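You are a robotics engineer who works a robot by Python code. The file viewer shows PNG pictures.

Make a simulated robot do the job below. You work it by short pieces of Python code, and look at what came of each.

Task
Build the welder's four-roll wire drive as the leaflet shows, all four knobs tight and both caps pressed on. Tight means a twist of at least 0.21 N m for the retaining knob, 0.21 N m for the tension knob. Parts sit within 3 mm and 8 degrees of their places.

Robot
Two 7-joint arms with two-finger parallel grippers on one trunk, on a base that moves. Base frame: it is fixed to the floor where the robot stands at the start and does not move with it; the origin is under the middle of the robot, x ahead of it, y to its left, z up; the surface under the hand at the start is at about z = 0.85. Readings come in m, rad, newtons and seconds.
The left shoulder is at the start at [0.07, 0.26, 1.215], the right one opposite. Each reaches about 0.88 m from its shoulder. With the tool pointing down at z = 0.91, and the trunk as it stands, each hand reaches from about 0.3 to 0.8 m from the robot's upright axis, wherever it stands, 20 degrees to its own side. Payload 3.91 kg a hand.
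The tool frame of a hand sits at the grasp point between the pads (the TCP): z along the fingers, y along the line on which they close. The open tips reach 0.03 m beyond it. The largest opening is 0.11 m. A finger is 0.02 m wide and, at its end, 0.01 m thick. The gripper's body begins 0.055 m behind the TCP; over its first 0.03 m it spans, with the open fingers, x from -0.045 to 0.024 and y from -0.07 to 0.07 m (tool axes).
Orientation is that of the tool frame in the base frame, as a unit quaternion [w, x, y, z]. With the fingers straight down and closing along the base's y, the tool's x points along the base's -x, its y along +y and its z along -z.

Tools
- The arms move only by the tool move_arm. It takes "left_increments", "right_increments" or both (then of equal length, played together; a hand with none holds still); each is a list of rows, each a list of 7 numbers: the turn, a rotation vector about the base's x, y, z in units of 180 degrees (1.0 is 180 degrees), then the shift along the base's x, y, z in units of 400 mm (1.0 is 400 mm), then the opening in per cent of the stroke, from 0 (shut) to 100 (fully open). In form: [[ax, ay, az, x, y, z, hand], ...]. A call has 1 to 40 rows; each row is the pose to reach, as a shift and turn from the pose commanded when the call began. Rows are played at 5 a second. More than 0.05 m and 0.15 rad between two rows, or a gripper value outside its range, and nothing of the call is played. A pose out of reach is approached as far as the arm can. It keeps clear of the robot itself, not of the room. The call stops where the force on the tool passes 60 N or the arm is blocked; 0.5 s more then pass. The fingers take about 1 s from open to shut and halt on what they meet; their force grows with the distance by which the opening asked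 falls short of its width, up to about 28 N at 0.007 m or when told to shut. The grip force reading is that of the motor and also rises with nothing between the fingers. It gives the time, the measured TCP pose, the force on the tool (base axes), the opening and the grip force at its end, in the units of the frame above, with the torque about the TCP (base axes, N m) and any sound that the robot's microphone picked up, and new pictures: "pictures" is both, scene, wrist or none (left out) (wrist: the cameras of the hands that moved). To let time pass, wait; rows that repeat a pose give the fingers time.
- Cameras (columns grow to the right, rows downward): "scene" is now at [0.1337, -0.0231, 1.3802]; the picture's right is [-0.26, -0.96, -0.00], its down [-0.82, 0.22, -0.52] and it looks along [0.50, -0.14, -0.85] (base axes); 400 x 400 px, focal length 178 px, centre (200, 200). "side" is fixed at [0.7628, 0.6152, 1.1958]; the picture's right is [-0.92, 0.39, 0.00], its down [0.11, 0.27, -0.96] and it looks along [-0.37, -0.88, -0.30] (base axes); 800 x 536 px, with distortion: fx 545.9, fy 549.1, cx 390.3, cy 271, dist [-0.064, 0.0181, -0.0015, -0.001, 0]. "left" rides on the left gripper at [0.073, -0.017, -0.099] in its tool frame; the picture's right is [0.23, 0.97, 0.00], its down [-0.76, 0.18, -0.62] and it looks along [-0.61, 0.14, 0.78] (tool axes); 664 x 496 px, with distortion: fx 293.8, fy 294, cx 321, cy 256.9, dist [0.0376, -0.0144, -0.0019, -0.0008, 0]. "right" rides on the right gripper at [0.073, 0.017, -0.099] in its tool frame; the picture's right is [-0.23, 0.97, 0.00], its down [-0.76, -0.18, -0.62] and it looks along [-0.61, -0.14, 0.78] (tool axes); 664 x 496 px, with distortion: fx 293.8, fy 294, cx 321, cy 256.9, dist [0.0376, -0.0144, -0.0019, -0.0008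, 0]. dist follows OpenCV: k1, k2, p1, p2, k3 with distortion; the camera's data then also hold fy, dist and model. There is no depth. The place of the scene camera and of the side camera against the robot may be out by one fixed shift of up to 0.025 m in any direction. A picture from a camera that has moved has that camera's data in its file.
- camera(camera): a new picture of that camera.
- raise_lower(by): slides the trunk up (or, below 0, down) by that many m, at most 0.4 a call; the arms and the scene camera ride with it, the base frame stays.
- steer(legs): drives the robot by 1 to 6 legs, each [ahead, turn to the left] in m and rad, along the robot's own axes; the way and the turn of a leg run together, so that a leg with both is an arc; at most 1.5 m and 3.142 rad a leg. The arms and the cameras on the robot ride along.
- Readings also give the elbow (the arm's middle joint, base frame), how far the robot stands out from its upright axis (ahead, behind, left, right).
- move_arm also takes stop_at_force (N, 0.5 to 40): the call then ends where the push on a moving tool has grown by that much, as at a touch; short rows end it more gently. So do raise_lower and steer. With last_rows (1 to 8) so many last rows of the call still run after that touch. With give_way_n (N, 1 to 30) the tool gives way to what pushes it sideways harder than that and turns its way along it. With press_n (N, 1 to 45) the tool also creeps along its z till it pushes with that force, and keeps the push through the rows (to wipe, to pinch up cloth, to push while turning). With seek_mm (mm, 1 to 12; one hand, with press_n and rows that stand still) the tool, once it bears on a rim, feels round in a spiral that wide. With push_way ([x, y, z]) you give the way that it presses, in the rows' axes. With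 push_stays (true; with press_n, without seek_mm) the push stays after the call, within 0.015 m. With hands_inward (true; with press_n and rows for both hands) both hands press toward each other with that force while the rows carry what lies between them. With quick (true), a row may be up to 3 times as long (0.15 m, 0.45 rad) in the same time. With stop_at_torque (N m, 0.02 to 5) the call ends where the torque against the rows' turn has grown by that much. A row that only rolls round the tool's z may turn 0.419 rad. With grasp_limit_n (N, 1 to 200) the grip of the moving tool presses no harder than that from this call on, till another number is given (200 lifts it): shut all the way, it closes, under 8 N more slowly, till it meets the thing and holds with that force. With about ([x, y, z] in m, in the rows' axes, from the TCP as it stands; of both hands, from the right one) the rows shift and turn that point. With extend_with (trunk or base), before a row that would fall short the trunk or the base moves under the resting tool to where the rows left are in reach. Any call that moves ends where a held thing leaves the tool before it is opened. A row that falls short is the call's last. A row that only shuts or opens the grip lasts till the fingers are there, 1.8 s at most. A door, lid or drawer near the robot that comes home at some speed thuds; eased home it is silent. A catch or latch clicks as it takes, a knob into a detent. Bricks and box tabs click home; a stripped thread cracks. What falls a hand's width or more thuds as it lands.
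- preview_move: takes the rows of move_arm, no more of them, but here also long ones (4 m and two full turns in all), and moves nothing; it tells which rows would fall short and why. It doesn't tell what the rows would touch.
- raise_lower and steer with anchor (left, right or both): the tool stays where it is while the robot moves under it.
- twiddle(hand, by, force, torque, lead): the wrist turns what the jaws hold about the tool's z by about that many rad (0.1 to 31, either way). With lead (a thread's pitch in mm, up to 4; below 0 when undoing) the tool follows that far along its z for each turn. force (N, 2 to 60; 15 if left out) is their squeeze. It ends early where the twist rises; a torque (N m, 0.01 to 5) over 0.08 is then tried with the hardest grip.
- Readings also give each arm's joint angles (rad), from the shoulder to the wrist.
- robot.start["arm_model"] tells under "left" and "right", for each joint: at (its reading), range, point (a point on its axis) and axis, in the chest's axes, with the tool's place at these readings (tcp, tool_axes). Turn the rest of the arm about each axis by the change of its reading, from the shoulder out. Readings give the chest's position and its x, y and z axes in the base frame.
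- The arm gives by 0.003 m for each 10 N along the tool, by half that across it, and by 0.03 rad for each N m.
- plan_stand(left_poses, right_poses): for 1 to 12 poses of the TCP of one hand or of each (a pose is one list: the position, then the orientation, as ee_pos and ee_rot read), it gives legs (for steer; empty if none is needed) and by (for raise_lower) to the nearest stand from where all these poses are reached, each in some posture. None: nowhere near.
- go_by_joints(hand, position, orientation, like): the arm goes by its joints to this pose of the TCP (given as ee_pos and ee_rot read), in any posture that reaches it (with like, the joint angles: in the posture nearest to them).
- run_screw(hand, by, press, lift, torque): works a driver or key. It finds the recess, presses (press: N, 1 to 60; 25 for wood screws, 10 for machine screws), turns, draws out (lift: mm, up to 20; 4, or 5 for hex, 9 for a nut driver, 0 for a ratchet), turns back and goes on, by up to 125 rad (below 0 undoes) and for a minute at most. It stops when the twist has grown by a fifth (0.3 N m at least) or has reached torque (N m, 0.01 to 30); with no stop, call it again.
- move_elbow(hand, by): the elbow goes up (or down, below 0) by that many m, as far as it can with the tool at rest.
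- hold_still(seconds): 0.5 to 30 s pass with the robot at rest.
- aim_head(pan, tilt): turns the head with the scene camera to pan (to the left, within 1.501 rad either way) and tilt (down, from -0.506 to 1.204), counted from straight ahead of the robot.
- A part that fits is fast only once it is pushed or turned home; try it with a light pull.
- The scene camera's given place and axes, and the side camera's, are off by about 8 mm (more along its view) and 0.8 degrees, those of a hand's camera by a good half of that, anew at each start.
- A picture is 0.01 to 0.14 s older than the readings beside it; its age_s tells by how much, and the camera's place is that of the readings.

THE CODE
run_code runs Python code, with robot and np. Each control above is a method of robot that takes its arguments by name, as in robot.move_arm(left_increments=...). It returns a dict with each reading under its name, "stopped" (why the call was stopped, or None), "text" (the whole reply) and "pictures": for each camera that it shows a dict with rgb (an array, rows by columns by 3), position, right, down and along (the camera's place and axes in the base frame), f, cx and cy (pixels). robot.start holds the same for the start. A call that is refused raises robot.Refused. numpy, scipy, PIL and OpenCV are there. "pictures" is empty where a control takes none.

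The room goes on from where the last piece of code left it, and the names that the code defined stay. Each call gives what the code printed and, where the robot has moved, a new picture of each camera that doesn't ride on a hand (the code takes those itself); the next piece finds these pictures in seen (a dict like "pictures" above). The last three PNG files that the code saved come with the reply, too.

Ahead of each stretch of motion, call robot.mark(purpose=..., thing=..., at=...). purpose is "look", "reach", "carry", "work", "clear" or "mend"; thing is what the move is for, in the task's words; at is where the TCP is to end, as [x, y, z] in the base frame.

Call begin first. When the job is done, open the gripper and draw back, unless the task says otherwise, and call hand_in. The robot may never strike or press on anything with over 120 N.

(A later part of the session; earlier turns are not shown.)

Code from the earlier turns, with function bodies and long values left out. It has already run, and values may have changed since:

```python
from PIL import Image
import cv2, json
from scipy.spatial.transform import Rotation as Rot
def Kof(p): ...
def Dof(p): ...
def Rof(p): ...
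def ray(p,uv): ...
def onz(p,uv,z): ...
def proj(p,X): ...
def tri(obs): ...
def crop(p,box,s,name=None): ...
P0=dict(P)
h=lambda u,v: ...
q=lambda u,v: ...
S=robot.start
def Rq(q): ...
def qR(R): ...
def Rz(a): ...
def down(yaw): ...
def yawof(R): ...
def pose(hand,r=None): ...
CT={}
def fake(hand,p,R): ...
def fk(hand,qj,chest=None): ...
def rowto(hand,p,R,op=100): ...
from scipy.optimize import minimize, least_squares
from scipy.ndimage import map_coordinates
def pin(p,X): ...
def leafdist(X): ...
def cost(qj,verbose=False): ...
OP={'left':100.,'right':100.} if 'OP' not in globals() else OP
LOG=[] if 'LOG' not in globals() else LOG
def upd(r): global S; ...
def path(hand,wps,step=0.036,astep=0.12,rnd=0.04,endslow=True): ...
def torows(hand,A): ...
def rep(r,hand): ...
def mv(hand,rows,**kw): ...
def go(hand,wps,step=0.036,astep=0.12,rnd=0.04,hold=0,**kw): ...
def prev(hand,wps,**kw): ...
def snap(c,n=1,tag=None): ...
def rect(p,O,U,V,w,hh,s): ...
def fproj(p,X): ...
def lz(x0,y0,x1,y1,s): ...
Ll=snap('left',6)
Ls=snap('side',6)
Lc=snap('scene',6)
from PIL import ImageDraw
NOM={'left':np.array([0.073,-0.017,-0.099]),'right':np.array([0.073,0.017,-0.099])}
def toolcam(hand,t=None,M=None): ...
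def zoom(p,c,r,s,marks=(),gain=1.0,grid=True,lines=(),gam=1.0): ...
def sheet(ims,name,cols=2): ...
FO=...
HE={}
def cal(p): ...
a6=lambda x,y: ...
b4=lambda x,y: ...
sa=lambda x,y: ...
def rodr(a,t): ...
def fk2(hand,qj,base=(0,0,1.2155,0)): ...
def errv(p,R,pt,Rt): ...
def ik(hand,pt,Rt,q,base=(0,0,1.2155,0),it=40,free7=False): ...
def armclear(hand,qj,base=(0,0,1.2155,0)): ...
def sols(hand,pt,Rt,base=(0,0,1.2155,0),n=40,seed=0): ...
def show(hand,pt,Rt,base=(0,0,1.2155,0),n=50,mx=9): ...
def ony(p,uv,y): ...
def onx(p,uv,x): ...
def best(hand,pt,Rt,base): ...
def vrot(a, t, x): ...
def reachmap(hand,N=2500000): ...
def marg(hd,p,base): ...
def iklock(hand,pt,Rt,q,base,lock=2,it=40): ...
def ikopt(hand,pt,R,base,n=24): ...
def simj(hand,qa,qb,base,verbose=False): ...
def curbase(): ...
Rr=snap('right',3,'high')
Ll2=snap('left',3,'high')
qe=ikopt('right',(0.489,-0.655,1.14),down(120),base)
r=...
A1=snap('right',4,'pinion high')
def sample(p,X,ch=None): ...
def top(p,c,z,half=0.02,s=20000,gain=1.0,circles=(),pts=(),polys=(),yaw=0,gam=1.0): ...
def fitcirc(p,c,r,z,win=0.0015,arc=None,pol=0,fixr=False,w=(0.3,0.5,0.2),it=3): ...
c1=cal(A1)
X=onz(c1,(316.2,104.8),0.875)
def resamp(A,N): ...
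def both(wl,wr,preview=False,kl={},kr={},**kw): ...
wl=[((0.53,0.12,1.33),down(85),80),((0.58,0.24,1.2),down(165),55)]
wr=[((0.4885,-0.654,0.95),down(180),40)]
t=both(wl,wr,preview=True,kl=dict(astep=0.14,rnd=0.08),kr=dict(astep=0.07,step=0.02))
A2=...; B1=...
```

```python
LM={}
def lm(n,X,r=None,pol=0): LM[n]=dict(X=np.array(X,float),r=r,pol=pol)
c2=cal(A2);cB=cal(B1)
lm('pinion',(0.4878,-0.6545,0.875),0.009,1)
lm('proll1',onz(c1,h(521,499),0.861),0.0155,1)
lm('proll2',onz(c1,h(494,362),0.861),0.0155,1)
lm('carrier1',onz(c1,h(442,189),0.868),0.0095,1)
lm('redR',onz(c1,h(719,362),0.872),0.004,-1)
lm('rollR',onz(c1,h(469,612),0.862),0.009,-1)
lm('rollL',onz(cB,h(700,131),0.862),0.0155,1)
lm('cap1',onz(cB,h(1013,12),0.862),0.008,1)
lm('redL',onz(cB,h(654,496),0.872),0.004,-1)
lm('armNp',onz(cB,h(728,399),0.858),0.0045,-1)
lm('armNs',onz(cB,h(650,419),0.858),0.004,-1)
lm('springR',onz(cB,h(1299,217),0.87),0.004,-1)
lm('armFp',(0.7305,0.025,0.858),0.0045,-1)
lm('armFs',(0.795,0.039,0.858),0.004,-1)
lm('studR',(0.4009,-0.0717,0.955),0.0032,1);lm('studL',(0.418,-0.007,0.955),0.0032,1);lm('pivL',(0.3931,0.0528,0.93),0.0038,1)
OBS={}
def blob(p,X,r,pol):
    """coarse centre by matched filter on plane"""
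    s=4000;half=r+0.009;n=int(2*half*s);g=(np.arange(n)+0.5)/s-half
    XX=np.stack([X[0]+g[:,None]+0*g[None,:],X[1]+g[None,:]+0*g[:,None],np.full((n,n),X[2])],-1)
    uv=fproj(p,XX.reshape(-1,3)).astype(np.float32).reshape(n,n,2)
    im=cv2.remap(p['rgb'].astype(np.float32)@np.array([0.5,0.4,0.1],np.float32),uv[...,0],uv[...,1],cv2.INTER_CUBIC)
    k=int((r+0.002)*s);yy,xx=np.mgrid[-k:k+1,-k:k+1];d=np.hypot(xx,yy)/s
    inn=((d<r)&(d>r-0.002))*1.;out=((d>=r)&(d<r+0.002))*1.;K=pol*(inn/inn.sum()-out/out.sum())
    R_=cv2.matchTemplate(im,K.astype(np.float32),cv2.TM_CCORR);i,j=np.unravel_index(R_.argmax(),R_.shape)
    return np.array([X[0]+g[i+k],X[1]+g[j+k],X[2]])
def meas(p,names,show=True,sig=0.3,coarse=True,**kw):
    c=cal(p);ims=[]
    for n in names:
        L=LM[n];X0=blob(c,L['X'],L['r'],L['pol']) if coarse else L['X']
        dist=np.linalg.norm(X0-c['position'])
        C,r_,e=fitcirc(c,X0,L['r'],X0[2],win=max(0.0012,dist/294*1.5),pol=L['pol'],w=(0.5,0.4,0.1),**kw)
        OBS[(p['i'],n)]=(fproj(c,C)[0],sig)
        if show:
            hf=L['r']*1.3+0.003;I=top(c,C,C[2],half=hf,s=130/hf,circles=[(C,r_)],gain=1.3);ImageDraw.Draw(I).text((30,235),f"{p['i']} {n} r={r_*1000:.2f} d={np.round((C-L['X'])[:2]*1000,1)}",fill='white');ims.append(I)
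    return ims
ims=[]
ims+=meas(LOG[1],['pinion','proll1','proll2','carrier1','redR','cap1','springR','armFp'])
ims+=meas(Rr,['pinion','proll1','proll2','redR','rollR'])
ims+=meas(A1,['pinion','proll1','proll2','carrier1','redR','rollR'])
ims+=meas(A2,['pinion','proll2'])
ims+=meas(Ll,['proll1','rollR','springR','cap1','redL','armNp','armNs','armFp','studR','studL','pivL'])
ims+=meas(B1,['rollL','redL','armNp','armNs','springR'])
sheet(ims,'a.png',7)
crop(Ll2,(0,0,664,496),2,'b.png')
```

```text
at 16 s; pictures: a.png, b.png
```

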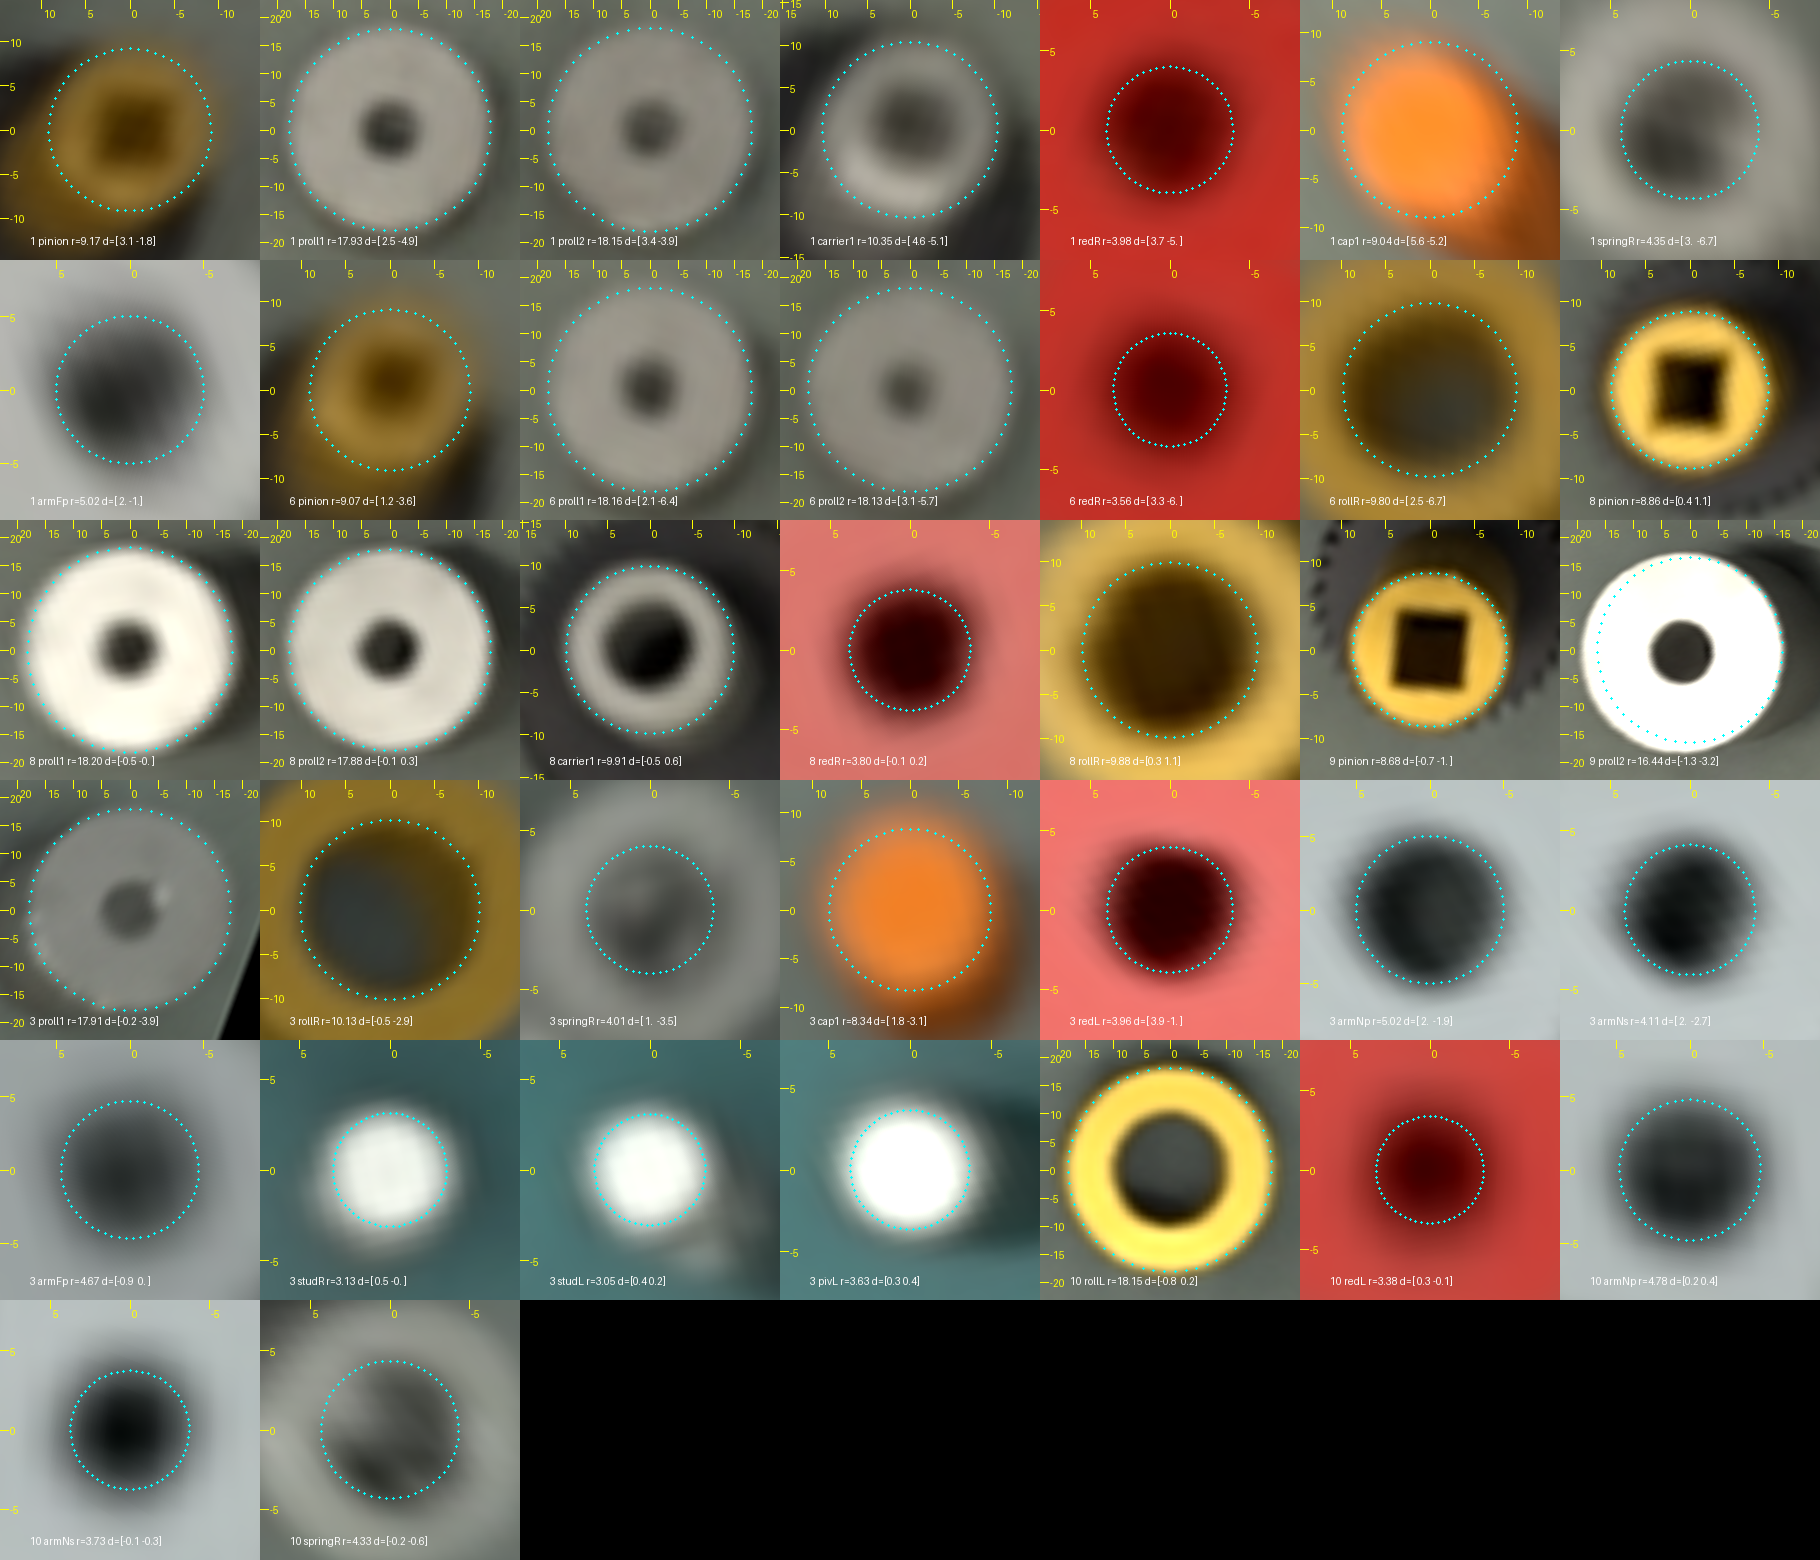

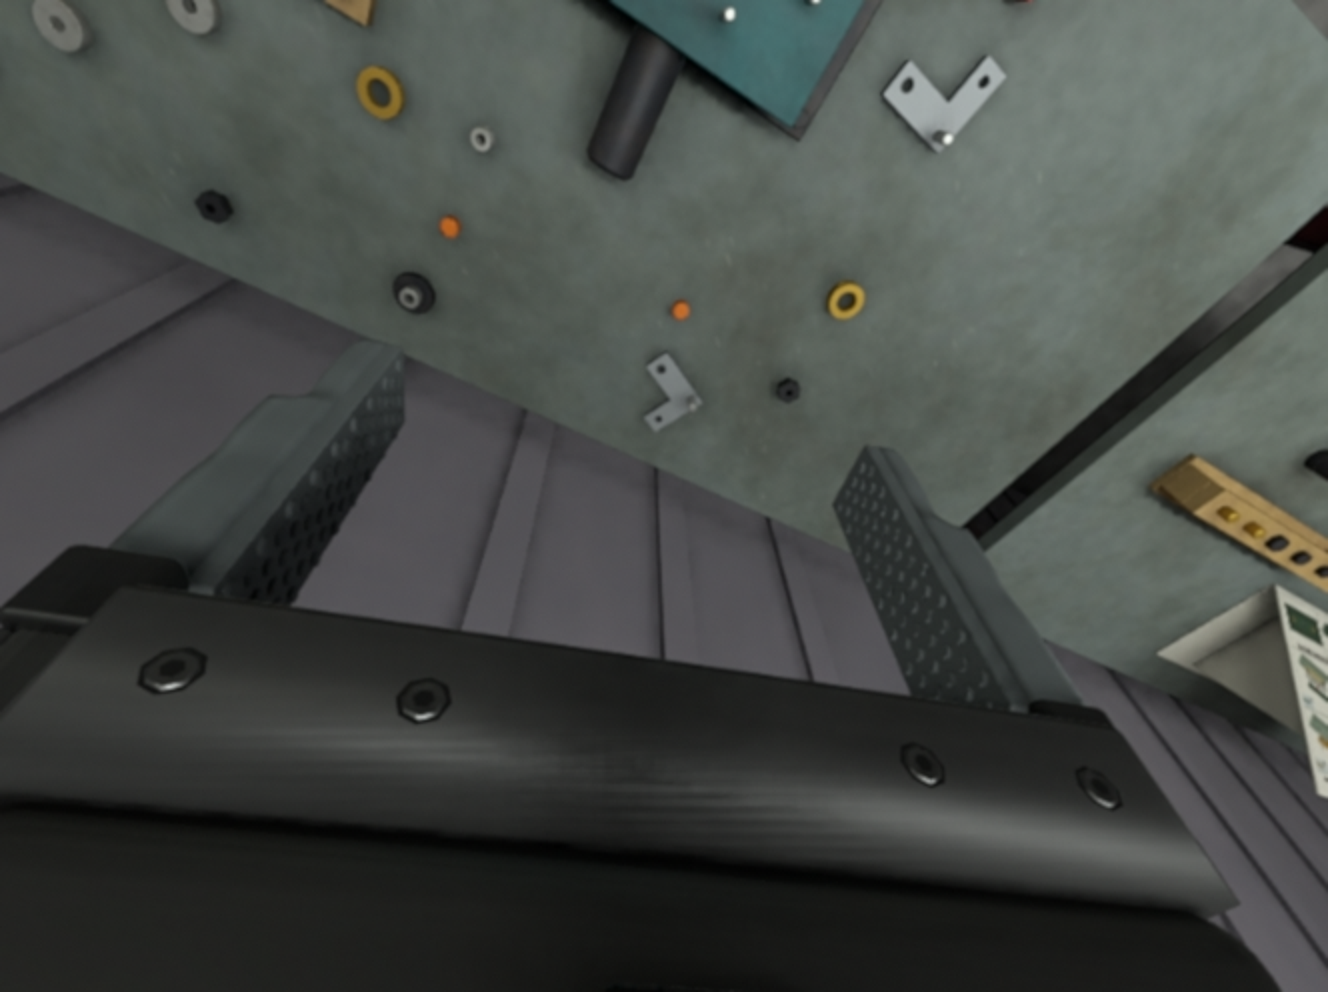

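```python
LM['proll1']['r']=LM['proll2']['r']=LM['rollL']['r']=0.018;LM['carrier1']['r']=0.01;LM['rollR']['r']=0.01;LM['armNp']['r']=LM['armFp']['r']=0.005
cL2=cal(Ll2)
lm('carrier2',onz(cL2,h(409,297),0.868),0.01,1);lm('cap2',onz(cL2,h(450,228),0.862),0.008,1)
ims=meas(A2,['proll2'])+meas(Ll2,['proll2','rollR','springR','cap1','cap2','rollL','armNp','armNs','armFp','armFs','carrier2','studL'])+meas(Rr,['carrier1','rollL','armFp','cap1'])+meas(Ll,['armFs'])
sheet(ims,'a.png',6)
def ob(p,n,uv,sig=0.6):
    OBS[(p['i'],n)]=(np.array(uv,float),sig)
sb=lambda x,y:(180+x/6-0.5,220+y/6-0.5); sc=lambda x,y:(140+x/5-0.5,370+y/5-0.5)
for n,uv in dict(studR=sa(326,160),studL=sa(384,236),pivL=sa(578,386),slotL=sa(670,453),slotC=sa(569,340),slotR=sa(487,245),cFL=sa(340,546),cNL=sa(979,497),cFR=sa(166,223),armNp=sa(728,857),armNs=sa(974,987),redL=sa(1223,845),springL=sa(1259,720),pivR=sa(407,185),postL=sa(680,256),postR=sa(599,181),
    pinion=sb(713,119),carrier1=sb(468,166),proll2=sb(624,243),proll1=sb(800,314),rollR=sb(851,459),redR=sb(951,138),springR=sb(899,540),cap2=sb(573,578),carrier2=sb(263,539),knobR=sb(331,338),
    armFp=sc(470,168),armFs=sc(182,252),cap1=sc(773,102),knobL=sc(628,515),rollL=sc(1234,468)).items(): ob(Ls,n,uv)
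for n,uv in dict(slotL=b4(941,126),cFL=b4(832,534),cFR=b4(97,82),knobL=b4(810,1063),knobR=h(98,346)).items(): ob(Ll,n,uv)
for n,uv in dict(slotL=h(866,484),slotC=h(961,503),slotR=h(1050,521),cFL=h(875,362),cFR=h(1184,430),studL=h(999,462),studR=h(1087,480),pivL=h(888,472),pivR=h(1092,512),postL=h(930,543),postR=h(1005,557),springL=h(701,539),shaft=h(950,551)).items(): ob(B1,n,uv)
ob(LOG[1],'knobR',a6(969,928));ob(A1,'knobR',h(309,441))
for n,uv in dict(slotL=q(619,889),slotC=q(735,886),slotR=q(848,885),cFL=q(584,777),cFR=q(891,772),cNL=q(553,985),pivL=q(615,846),pivR=q(851,841),shaft=q(730,921),postL=q(678,893),postR=q(779,892),studL=q(685,777),studR=q(779,777),redL=q(398,1002),springL=q(465,1064),rollL=q(441,714),rollR=q(953,660),armNp=q(486,883),armNs=q(404,922),carrier2=q(873,542),carrier1=q(1243,547),cap1=q(617,636),cap2=q(861,603)).items(): ob(Lc,n,uv,0.5)
FO['right']+=[((0.01,-0.02,0.03),h(527,408)),((-0.01,-0.02,0.03),h(555,471)),((0.01,0.02,0.03),h(699,372))]
FO['left']+=[((0.01,-0.0275,0.03),h(527,376)),((0.01,0.0275,0.03),h(761,424)),((-0.01,0.0275,0.03),h(736,487))]
def rawpose(p,w):
    """tool pose as a blend of the hand reading (w=0) and the picture's camera place (w=1)"""
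    Rc=Rot.from_matrix(Rof(p)@CTn[p['cam']].T);pc=p['position']-Rc.apply(NOM[p['cam']])
    R=Rot.from_rotvec(w*(Rc*p['tR'].inv()).as_rotvec())*p['tR'];return p['tp']*(1-w)+w*pc,R
Ml=CT['left'][1];Mr=CT['right'][1];mir=np.diag([1,-1,1.])@Ml@np.diag([-1,1,1.])
Mm=Rot.from_matrix(np.array([Mr,mir])).mean().as_matrix();CTn={'right':Mm,'left':np.diag([1,-1,1.])@Mm@np.diag([-1,1,1.])}
from scipy.sparse import lil_matrix
def pj(p,pos,M,X):
    c=(X-pos)@M;x=c[:,0]/c[:,2];y=c[:,1]/c[:,2];k1,k2,p1,p2,k3=Dof(p);r2=x*x+y*y;g=1+k1*r2+k2*r2*r2
    return np.c_[(x*g+2*p1*x*y+p2*(r2+2*x*x))*p['f']+p['cx'],(y*g+p1*(r2+2*y*y)+2*p2*x*y)*p.get('fy',p['f'])+p['cy']]
rv2m=lambda v_:cv2.Rodrigues(np.array(v_,float))[0]
EXTRA=[]
def BA(w=0.5,sp=0.0008,sr=0.002,apply=True,verbose=True):
    names=sorted({n for (i,n) in OBS if sum(1 for k in OBS if k[1]==n)>1});pics=sorted({i for (i,n) in OBS if n in names})
    for n in names:
        if n not in LM: lm(n,tri([((cal(LOG[i]) if LOG[i]['cam'] in HE else LOG[i]),uv) for (i,m),(uv,s_) in OBS.items() if m==n])[0])
    ni={n:k for k,n in enumerate(names)};o1=17;o2=o1+6*len(pics)
    x0=np.zeros(o2+3*len(names));x0[o2:]=np.concatenate([LM[n]['X'] for n in names])
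    D=[]
    for i in pics:
        ks=[n for (j,n) in OBS if j==i and n in ni];p=LOG[i]
        pr=rawpose(p,w) if p['cam'] in HE else None
        D.append((p,np.array([ni[n] for n in ks]),np.array([OBS[i,n][0] for n in ks]),np.array([OBS[i,n][1] for n in ks]),ks,None if pr is None else (pr[0],pr[1].as_matrix())))
    def he(x,hd):
        o=0 if hd=='left' else 6;return NOM[hd]+x[o:o+3],rv2m(x[o+3:o+6])@CTn[hd]
    def camp(x,k):
        p,_,_,_,_,pr=D[k];d=x[o1+6*k:o1+6*k+6]
        if pr is None: return p['position']+d[:3],rv2m(d[3:])@Rof(p)
        t,M=he(x,p['cam']);R=rv2m(d[3:])@pr[1];return pr[0]+d[:3]+R@t,R@M
    def f(x):
        Xs=x[o2:].reshape(-1,3);out=[]
        for k,(p,idx,U,sg,ks,pr) in enumerate(D):
            pos,M=camp(x,k);out.append(((pj(p,pos,M,Xs[idx])-U)/sg[:,None]).ravel());d=x[o1+6*k:o1+6*k+6]
            m_=3 if p.get('tag')=='high' else 1
            out.append(np.r_[d[:3]/0.015,d[3:]/0.015] if pr is None else np.r_[d[:3]/sp,d[3:]/sr]/m_)
        for hd in FO:
            Xf=np.array([a for a,b in FO[hd]]);Xf=Xf+np.c_[np.sign(Xf[:,0])*x[12]+x[15],np.sign(Xf[:,1])*x[13],np.full(len(Xf),x[14])]
            t,M=he(x,hd);out.append(((pj(P0[hd],t,M,Xf)-np.array([b for a,b in FO[hd]]))/0.5).ravel())
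        out.append(np.r_[x[0:3]/0.004,x[3:6]/0.006,x[6:9]/0.004,x[9:12]/0.006,x[12]/0.001,x[13]/0.0004,x[14]/0.0005,x[15]/0.0002,x[16]/0.001])
        for fn in EXTRA: out.append(np.atleast_1d(fn({n:Xs[k] for n,k in ni.items()})))
        return np.concatenate(out)
    r=least_squares(f,x0,x_scale=1e-3,loss='soft_l1',f_scale=1.5,max_nfev=25);x=r.x
    Cv=np.sqrt(np.diag(np.linalg.inv(r.jac.T@r.jac)))
    print('w',w,'cost',round(r.cost,1),'n',len(r.fun)-len(x),'L',(x[:6]*1000).round(1),'R',(x[6:12]*1000).round(1),'pad',(x[12:16]*1000).round(2),'sd',(Cv[6:12]*1000).round(1))
    Xs=x[o2:].reshape(-1,3)
    if verbose:
        for k,(p,idx,U,sg,ks,pr) in enumerate(D):
            pos,M=camp(x,k);e=pj(p,pos,M,Xs[idx])-U;en=np.linalg.norm(e,axis=1)
            print(p['i'],p['cam'],(x[o1+6*k:o1+6*k+6]*1000).round(1),'rms',np.sqrt((e**2).mean()).round(2),{n:e[j].round(1).tolist() for j,n in enumerate(ks) if en[j]>2.5*sg[j]})
    if apply:
        for hd in HE: HE[hd]=he(x,hd)
        for n in names: LM[n]['X']=Xs[ni[n]].copy();LM[n]['sd']=Cv[o2+3*ni[n]:o2+3*ni[n]+3]
        for k,d in enumerate(D): d[0]['ba']=camp(x,k)
    return r
for w_ in [0,0.5,1]: BA(w_,apply=False,verbose=(w_!=0.5))
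```

```text
w 0 cost 29.9 n 188 L [ 1.1  0.6  3.1 -1.8 -1.7  2.4] R [-1.5  4.2 -0.3 -2.6  1.1 -9.6] pad [-0.36  0.99 -0.02 -0.04] sd [0.5 0.4 0.8 2.  2.2 1.6]
1 right [-0.1  0.   0.1 -0.8  0.3 -0.5] rms 0.17 {}
3 left [ 0.3 -0.5  0.3  0.1 -0.9  0.8] rms 0.13 {}
4 side [11.2  1.1 -1.8 -0.2 -2.2  2.5] rms 0.2 {}
5 scene [-3.8  6.2 14.8 11.  24.2 -7.3] rms 0.23 {}
6 right [ 0.7  0.5  0.1 -0.8 -1.2  2.5] rms 0.09 {}
7 left [-0.1  0.9  0.5  0.1  0.5 -1.4] rms 0.1 {}
8 right [-0.3  0.1  0.1 -0.5  0.5  0.9] rms 0.07 {}
9 right [ 0.2  0.1 -0.5 -0.3  0.1  0. ] rms 0.04 {}
10 left [-0.2  0.1 -0.  -0.  -0.4 -1.1] rms 0.25 {}
w 0.5 cost 29.2 n 188 L [ 1.2  0.6  3.1 -1.9 -2.2  2.3] R [-1.5  4.4 -0.4 -2.1  1.2 -8.4] pad [-0.36  1.   -0.02 -0.02] sd [0.5 0.4 0.8 2.  2.3 1.6]
w 1 cost 33.1 n 188 L [ 1.3  0.6  3.1 -1.9 -2.5  2.1] R [-1.5  4.6 -0.4 -1.5  1.1 -7.2] pad [-0.36  1.02 -0.02 -0.01] sd [0.5 0.4 0.8 2.  2.4 1.6]
1 right [ 0.6  0.4 -0.  -0.3 -0.9 -0.2] rms 0.19 {}
3 left [-0.4  0.2  0.5  1.3 -0.1 -0.7] rms 0.14 {}
4 side [13.1 -0.  -1.8 -0.6 -1.4  0.5] rms 0.21 {}
5 scene [-4.   5.3 15.4 10.9 24.4 -8.6] rms 0.22 {}
6 right [ 1.  -1.2 -0.3 -0.1 -3.5 -1.6] rms 0.09 {}
7 left [ 1.6  0.1  0.3 -0.5 -2.5 -0.4] rms 0.1 {}
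8 right [ 0.2 -1.3 -0.5 -2.6  0.  -0. ] rms 0.09 {}
9 right [-0.4  0.5  0.4  0.2  0.2 -0.4] rms 0.05 {}
10 left [-0.2 -0.1 -0.5  1.1 -0.2  0.5] rms 0.24 {}
at 16 s; pictures: a.png
```

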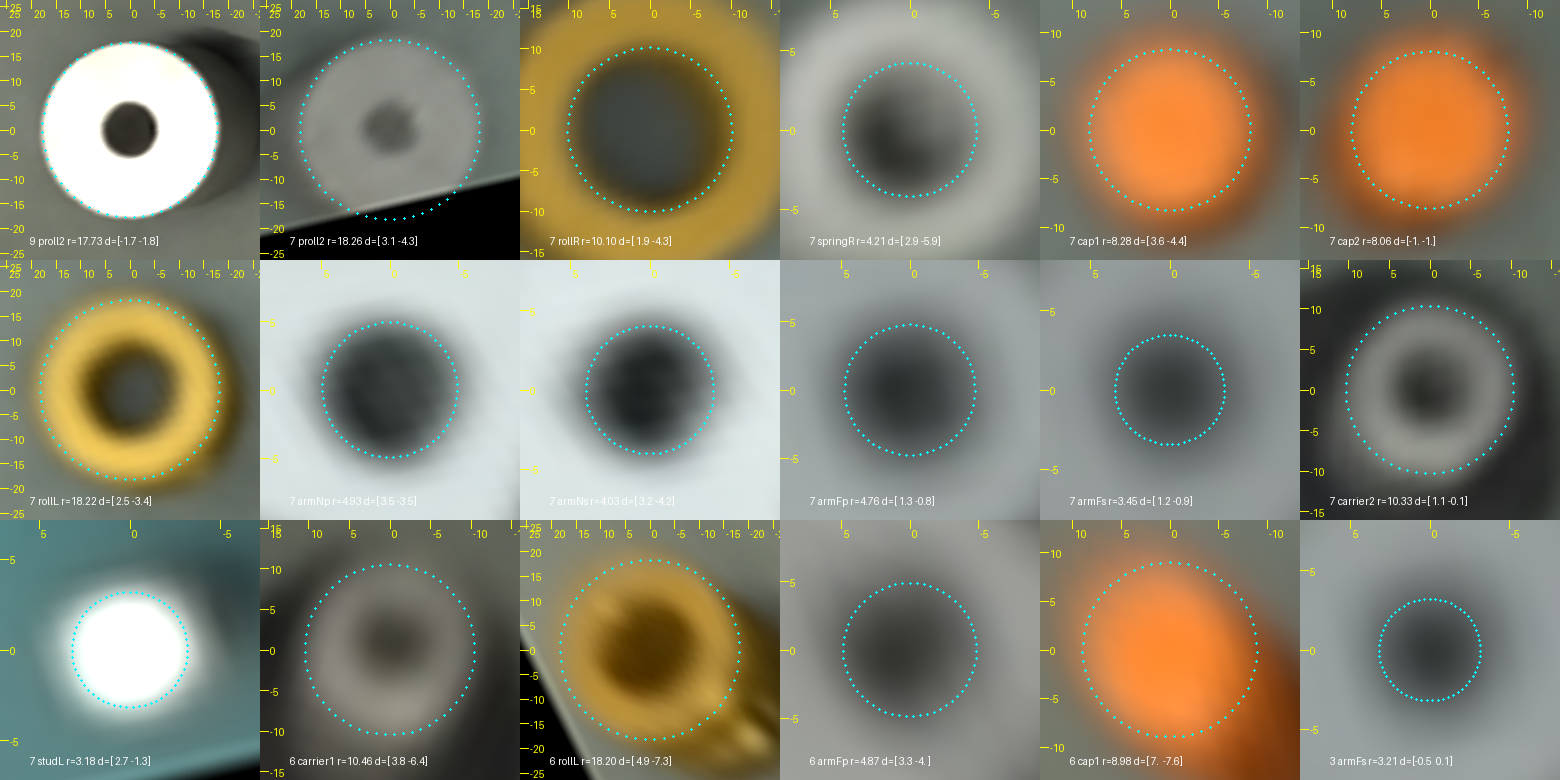

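```python
WB=0.2
def cal(p,ba=False):
    d=dict(p)
    if ba and 'ba' in p: pos,M=p['ba']
    elif p['cam'] in HE:
        t,M=HE[p['cam']];tp,tR=rawpose(p,WB);M=tR.as_matrix()@M;pos=tp+tR.apply(t)
    elif p['cam']=='side' and 'ba' in Ls: pos,M=Ls['ba']
    else: return d
    d.update(position=pos,right=M[:,0],down=M[:,1],along=M[:,2]);return d
BA(WB,sp=0.0006,sr=0.0015,verbose=False)
for n,L in LM.items(): print(n,L['X'],(L.get('sd',np.zeros(3))*1000).round(1))
ea=LM['slotR']['X']-LM['slotL']['X'];print('plate yaw',np.degrees(np.arctan2(ea[0],-ea[1])),[np.degrees(np.arctan2(*((LM[a]['X']-LM[b]['X'])[:2]*[1,-1]))) for a,b in [('cFR','cFL'),('pivR','pivL'),('studR','studL')]])
ea[2]=0;ea/=np.linalg.norm(ea);eb=np.cross([0,0,1],ea)
for n in ['slotL','slotR','shaft','postL','postR','pivL','pivR','studL','studR','cFL','cFR','cNL']:
    d=LM[n]['X']-LM['slotC']['X'];print(n,np.round([d@ea*1000,d@eb*1000,d[2]*1000],1))
c2=cal(A2);X=LM['pinion']['X'];C,r_,e=fitcirc(c2,X,0.009,X[2],pol=1);print(C,r_)
sheet([top(c2,X,X[2],half=0.025,s=16000,gain=1.5,gam=0.7,circles=[(X,0.009),(X-[0,0,0.017],0.009),(X-[0,0,0.017],0.016),(X-[0,0,0.025],0.016)]),zoom(Ls,(299,246),16,25,gain=1.5,lines=[fproj(cal(Ls),[X-[0,0,z]+[-0.016,0,0],X-[0,0,z]+[0.016,0,0]]) for z in (0,0.01,0.02,0.03)])],'a.png')
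```

```text
w 0.2 cost 29.8 n 188 L [ 1.2  0.6  3.1 -1.8 -2.2  2.4] R [-1.5  4.2 -0.3 -2.5  1.1 -9.3] pad [-0.37  0.98 -0.02 -0.04] sd [0.5 0.3 0.7 1.7 1.9 1.4]
pinion [ 0.4879 -0.6559  0.8751] [0.5 0.5 1.1]
proll1 [ 0.5123 -0.4285  0.8628] [0.5 0.6 1. ]
proll2 [ 0.5502 -0.5374  0.863 ] [0.5 0.5 1.1]
carrier1 [ 0.5899 -0.6331  0.8721] [0.6 0.5 1.3]
redR [ 0.4086 -0.5878  0.8756] [0.5 0.5 1.1]
rollR [ 0.5359 -0.2815  0.8628] [0.5 0.6 1.1]
rollL [0.6071 0.2019 0.8615] [0.7 0.7 1.5]
cap1 [0.6575 0.0295 0.8623] [0.7 0.7 1.3]
redL [0.3369 0.2339 0.8738] [0.8 0.7 1.3]
armNp [0.4232 0.1718 0.8577] [0.7 0.6 1.3]
armNs [0.4061 0.2358 0.8579] [0.7 0.7 1.4]
springR [ 0.5482 -0.1909  0.8699] [0.5 0.6 1.1]
armFp [0.7294 0.0257 0.8583] [0.8 0.7 1.4]
armFs [0.7944 0.0393 0.8585] [0.9 0.8 1.5]
studR [ 0.4006 -0.0726  0.9516] [0.5 0.6 1.2]
studL [ 0.4179 -0.0064  0.951 ] [0.5 0.5 1.2]
pivL [0.3923 0.055  0.9247] [0.6 0.6 1.3]
carrier2 [ 0.7089 -0.2563  0.8714] [0.8 0.9 1.6]
cap2 [ 0.6312 -0.2191  0.8622] [0.7 0.9 1.5]
cFL [0.4725 0.0748 0.9025] [0.7 0.8 1.3]
cFR [ 0.409  -0.1688  0.903 ] [0.6 0.8 1.4]
cNL [0.3076 0.1149 0.903 ] [1.3 1.3 1.5]
knobL [0.7197 0.18   0.8677] [0.9 1.2 1.7]
knobR [ 0.6671 -0.44    0.8686] [0.8 0.8 1.3]
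pivR [ 0.3481 -0.115   0.9245] [1.1 1.4 1.5]
postL [0.334  0.0146 0.9407] [1.2 1.3 1.5]
postR [ 0.3167 -0.0515  0.9407] [1.1 1.2 1.4]
shaft [ 0.3108 -0.0146  0.9266] [1.3 1.2 1.9]
slotC [ 0.3442 -0.0231  0.9034] [1.1 1.2 1.5]
slotL [0.3656 0.0598 0.9033] [0.7 0.7 1.3]
slotR [ 0.3227 -0.1045  0.904 ] [1.1 1.3 1.5]
springL [0.2801 0.1894 0.8697] [1.3 1.  1.6]
plate yaw -14.664527102302882 [np.float64(-14.616259220840407), np.float64(-14.588716641263312), np.float64(-14.657471711310624)]
slotL [-85.7  -0.3  -0. ]
slotR [84.1 -0.3  0.6]
shaft [  0.2 -34.5  23.2]
postL [-33.9 -19.4  37.4]
postR [ 34.4 -19.4  37.3]
pivL [-87.8  26.8  21.3]
pivR [87.9 27.  21.1]
studL [-34.9  67.   47.6]
studR [33.5 67.  48.3]
cFL [-127.3   99.3   -0.9]
cFR [124.5  99.5  -0.4]
cNL [-124.3  -70.4   -0.4]
[ 0.4877 -0.6561  0.8751] 0.00874555738108889
at 16 s; pictures: a.png
```

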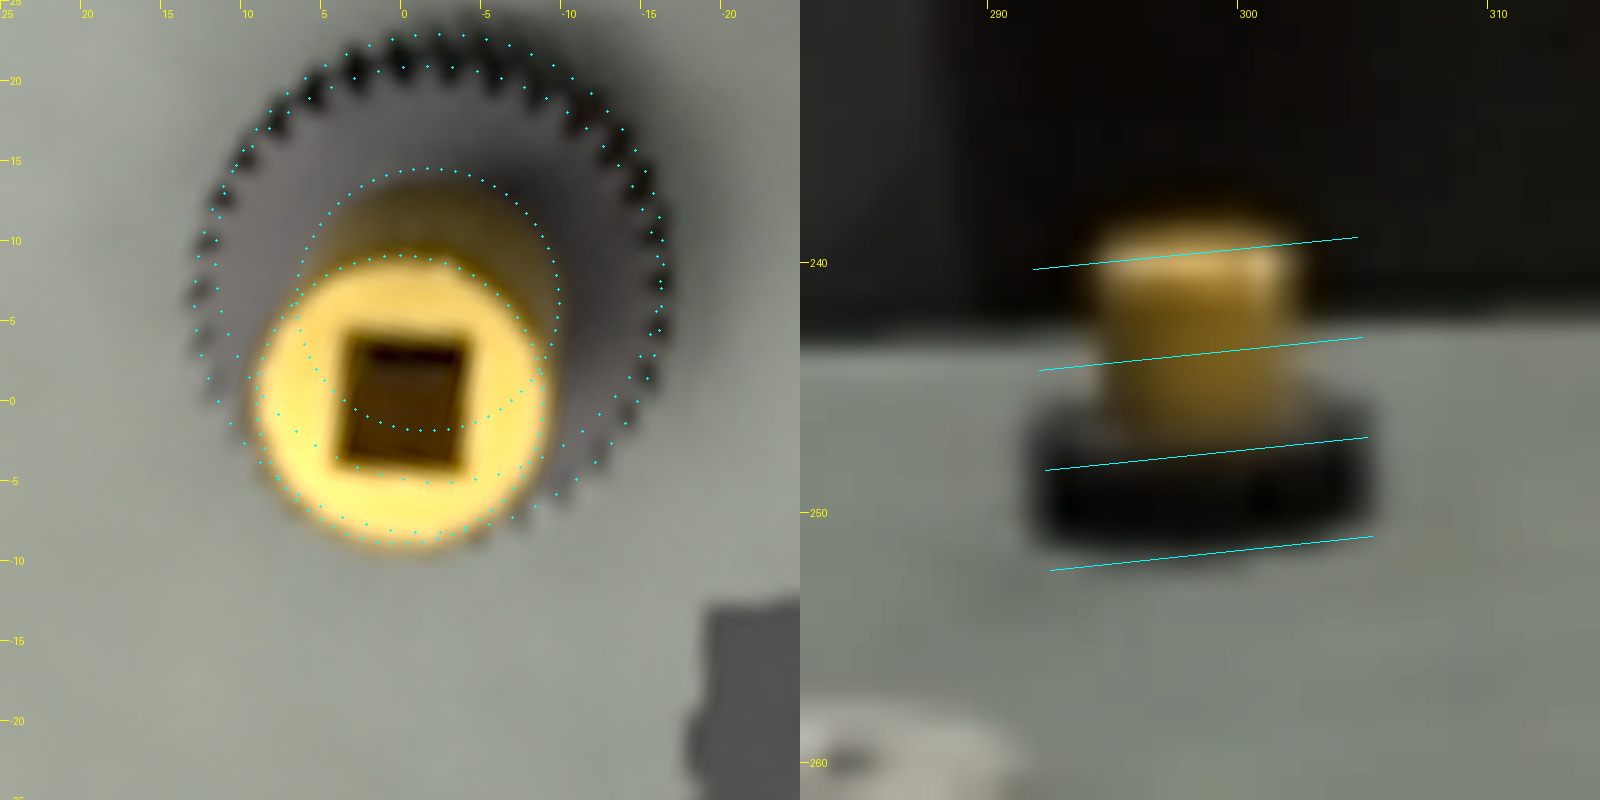

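```python
def grab(hand,p,R,op,shut=0,via=(),step=0.02,**kw):
    A=path(hand,list(via)+[(p,R,op)],step=step);rows=torows(hand,A);rows+=[rows[-1],rows[-1][:6]+[shut/1.1]]
    return mv(hand,rows,**kw)
def intool(p):
    t,M=HE[p['cam']];d=dict(p)
    # tool frame turned so that z is up: x stays, y and z flip
    F=np.diag([1,-1,-1.]);M=F@M;d.update(position=F@t,right=M[:,0],down=M[:,1],along=M[:,2]);return d
robot.mark(purpose='reach',thing='pinion',at=[0.4877,-0.6561,0.8925])
r=grab('right',(0.4877,-0.6561,0.8925),down(180),32)
A3=snap('right',4,'pinion gripped')
c3=cal(A3);X=LM['pinion']['X'];C,r_,e=fitcirc(c3,X,0.009,X[2],pol=1);print(C,r_,e)
crop(A3,(160,60,480,330),4,'a.png')
top(c3,X,X[2],half=0.02,gain=1.2,circles=[(C,r_)],pts=[np.r_[pose('right')[0][:2],X[2]]]).save('b.png')
```

```text
[18.1] right p=[ 0.4901 -0.6546  0.8907] yaw=179.8 z=[-0.002  0.002] F=[-1.0, 0.6, 0.9] T=[-0.01, 0.02, 0.02] gap=0.0168 gf=28.6 stop=None
    left_mean force : [0.12, -0.2, -0.2]
    right_mean force : [-0.15, 0.29, -0.01]
    right joints allow a turn about the tool's z of : [6.283, -1.745]
[ 0.4891 -0.6547  0.8751] 0.008436005310180466 0.0818753970257268
at 18 s; pictures: scene, side, a.png, b.png
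```

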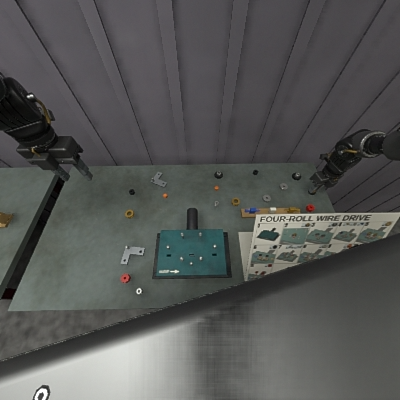

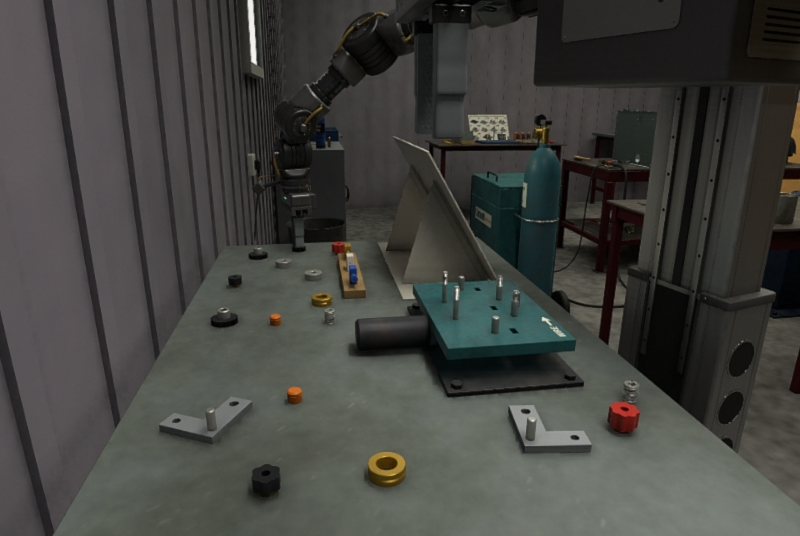

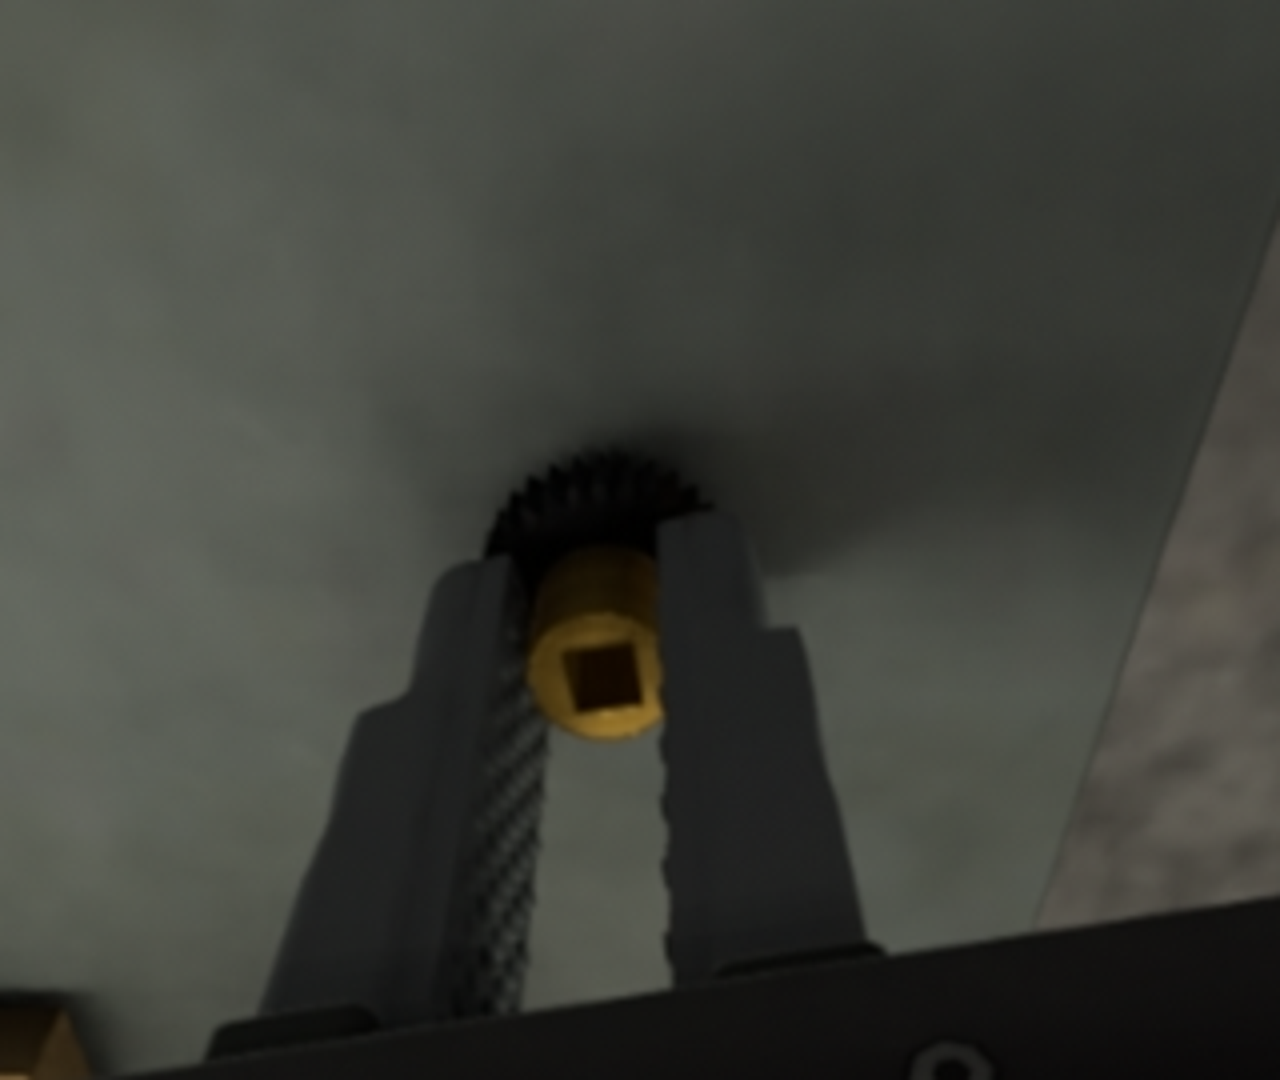

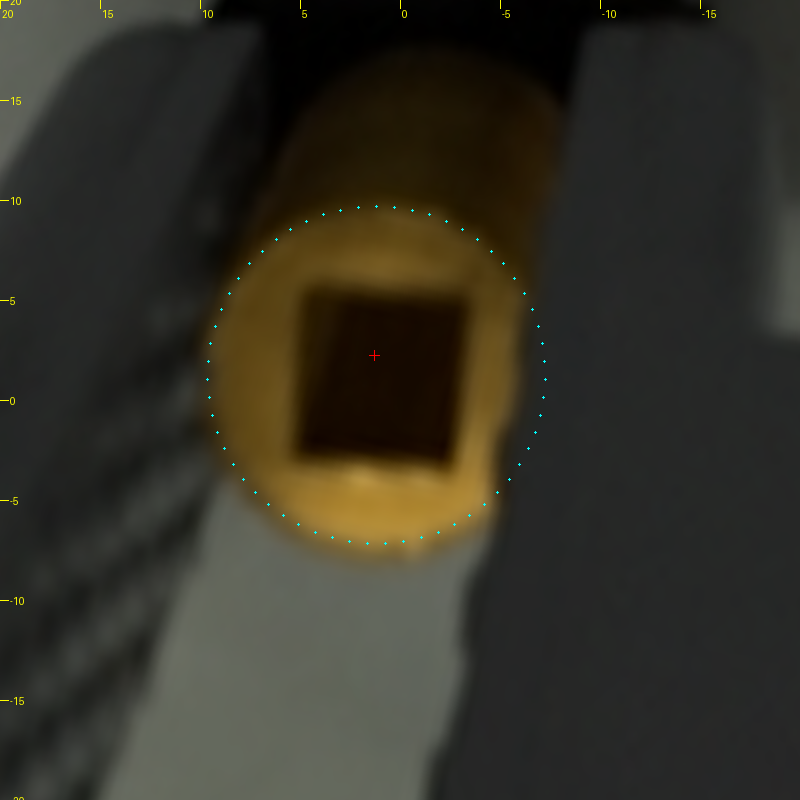

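```python
def reading(hand,r=None):
    r=r or S; return np.array(r[hand+'_ee_pos'],float),Rq(r[hand+'_ee_rot'])
pc=np.array([0.489,-0.655,1.14])+(np.array([0.4885,-0.654,0.95])-A1['tp'])+(np.array([0.4877,-0.6561,0.8925])-A2['tp'])
Rc=down(180)*A2['tR'].inv()*down(180)*A1['tR'].inv()*down(120)
CMD={'right':[pc,Rc,6],'left':[*reading('left'),1]}
def pose(hand,r=None): return CMD[hand][0].copy(),CMD[hand][1]
def reset(hand): CMD[hand]=[*reading(hand),1]
def after(hand,rows,r,kw):
    a=np.array(rows[-1]);p,R,n=CMD[hand]
    R=Rot.from_rotvec(a[:3]*np.pi)*R;p=p+a[3:6]*0.4;pr,Rr_=reading(hand)
    if r.get('stopped') or 'press_n' in kw or 'give_way_n' in kw or np.linalg.norm(pr-p)>0.006:
        print('    (cmd reset; read-cmd',((pr-p)*1000).round(1),')');pp=p;CMD[hand]=[pr,R if (Rr_*R.inv()).magnitude()<0.012 else Rr_,1];return
    print('    read-cmd',((pr-p)*1000).round(1),((Rr_*R.inv()).as_rotvec()*1000).round(1))
    if np.linalg.norm(S[hand+'_contact_force'])<2.5:
        n+=1;g=max(1/n,0.1);p=p+g*(pr-p);R=Rot.from_rotvec(g*(Rr_*R.inv()).as_rotvec())*R
    CMD[hand]=[p,R,n]
def rep(r,hand):
    p,R=reading(hand); z=R.apply([0,0,1])
    print(f"[{r.get('clock')}] {hand} p={p} yaw={yawof(R):.1f} z={z[:2].round(3)} F={S[hand+'_contact_force']} T={S[hand+'_wrist_torque']} gap={S[hand+'_finger_gap']} gf={S[hand+'_finger_force']} q={S[hand+'_joint angles']} stop={r.get('stopped')}")
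    oth='left' if hand=='right' else 'right'
    for k in r:
        if k not in robot.start and k!='pictures' and 'joints allow' not in k and not k.startswith(oth): print('   ',k,':',r[k])
    ex=[l for l in r['text'].split('\n') if not any(l.startswith(k+':') for k in r)]
    if ex: print('   ',ex)
def mv(hand,rows,**kw):
    rows=[[float(x) for x in r_] for r_ in rows]
    r=upd(robot.move_arm(**{hand+'_increments':rows},**kw)); OP[hand]=rows[-1][6]; rep(r,hand); after(hand,rows,r,kw); return r
def both(wl,wr,preview=False,kl={},kr={},**kw):
    Al=path('left',wl,**kl);Ar=path('right',wr,**kr);N=max(len(Al),len(Ar))
    rl=[[float(x) for x in r_] for r_ in torows('left',resamp(Al,N))];rr=[[float(x) for x in r_] for r_ in torows('right',resamp(Ar,N))]
    if preview:
        t=robot.preview_move(left_increments=rl,right_increments=rr)['text'];print(len(Al),len(Ar),t);return 'short' not in t
    r=upd(robot.move_arm(left_increments=rl,right_increments=rr,**kw));OP['left']=rl[-1][6];OP['right']=rr[-1][6]
    for hd,rows in(('left',rl),('right',rr)): rep(r,hd);after(hd,rows,r,kw)
    return r
def prev(hand,wps,**kw):
    rows=torows(hand,path(hand,wps,**kw));t=robot.preview_move(**{hand+'_increments':[[float(x) for x in r_] for r_ in rows]})['text'];print(len(rows),t);return 'short' not in t
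def snap(c,n=3,tag=None):
    ims=[]
    for i in range(n):
        r=robot.camera(camera=c);p=r['pictures'][c];ims.append(p['rgb'].astype(float))
    p=dict(p);p['rgb']=np.mean(ims,0).round().astype(np.uint8);p['cam']=c;p['tag']=tag
    if c in('left','right'):
        p['tp'],p['tR']=pose(c);p['rd']=reading(c);p['gap']=S[c+'_finger_gap'];p['fk']=fk2(c,S[c+'_joint angles'],curbase())[0]
    LOG.append(p);p['i']=len(LOG)-1;return p
def mark(purpose,thing,at): robot.mark(purpose=purpose,thing=thing,at=[float(x) for x in at])
for p in (A2,A3): print(rawpose(p,0)[0],rawpose(p,1)[0])
PY=-14.63
X=LM['shaft']['X']
wps=[((0.489,-0.655,0.97),None),((0.53,-0.33,1.03),down(175)),((0.45,-0.09,1.04),down(172)),((X[0],X[1],1.035),down(170))]
if prev('right',wps,rnd=[0.04,0.1,0.06]):
    mark('carry','pinion',[X[0],X[1],0.945]);go('right',wps,rnd=[0.04,0.1,0.06])
    A4=snap('right',4,'over shaft');print(S['right_elbow'],S['chest position'])
    crop(A4,(0,0,664,496),2,'a.png')
    sheet([top(cal(A4),X,X[2],half=0.02,gain=1.3),top(cal(A4),LM['slotC']['X'],0.903,half=0.1,s=4000,gain=1.3,yaw=PY)],'b.png')
```

```text
[ 0.4873 -0.6538  0.9511] [ 0.4869 -0.6555  0.95  ]
[ 0.4901 -0.6546  0.8907] [ 0.4887 -0.6557  0.8911]
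24 every row is in reach
[23.4] right p=[ 0.3111 -0.0158  1.0343] yaw=169.9 z=[0. 0.] F=[0.1, 0.5, -1.9] T=[0.02, 0.04, -0.03] gap=0.0168 gf=27.5 q=[1.566, -0.239, -2.037, 2.255, -1.203, -0.293, 1.045] stop=None
    read-cmd [ 0.3 -1.2 -0.7] [-0.  -0.  -1.7]
[0.4848, -0.1432, 1.3843] [0.0571, -0.0006, 1.4024]
at 23 s; pictures: scene, side, a.png, b.png
```

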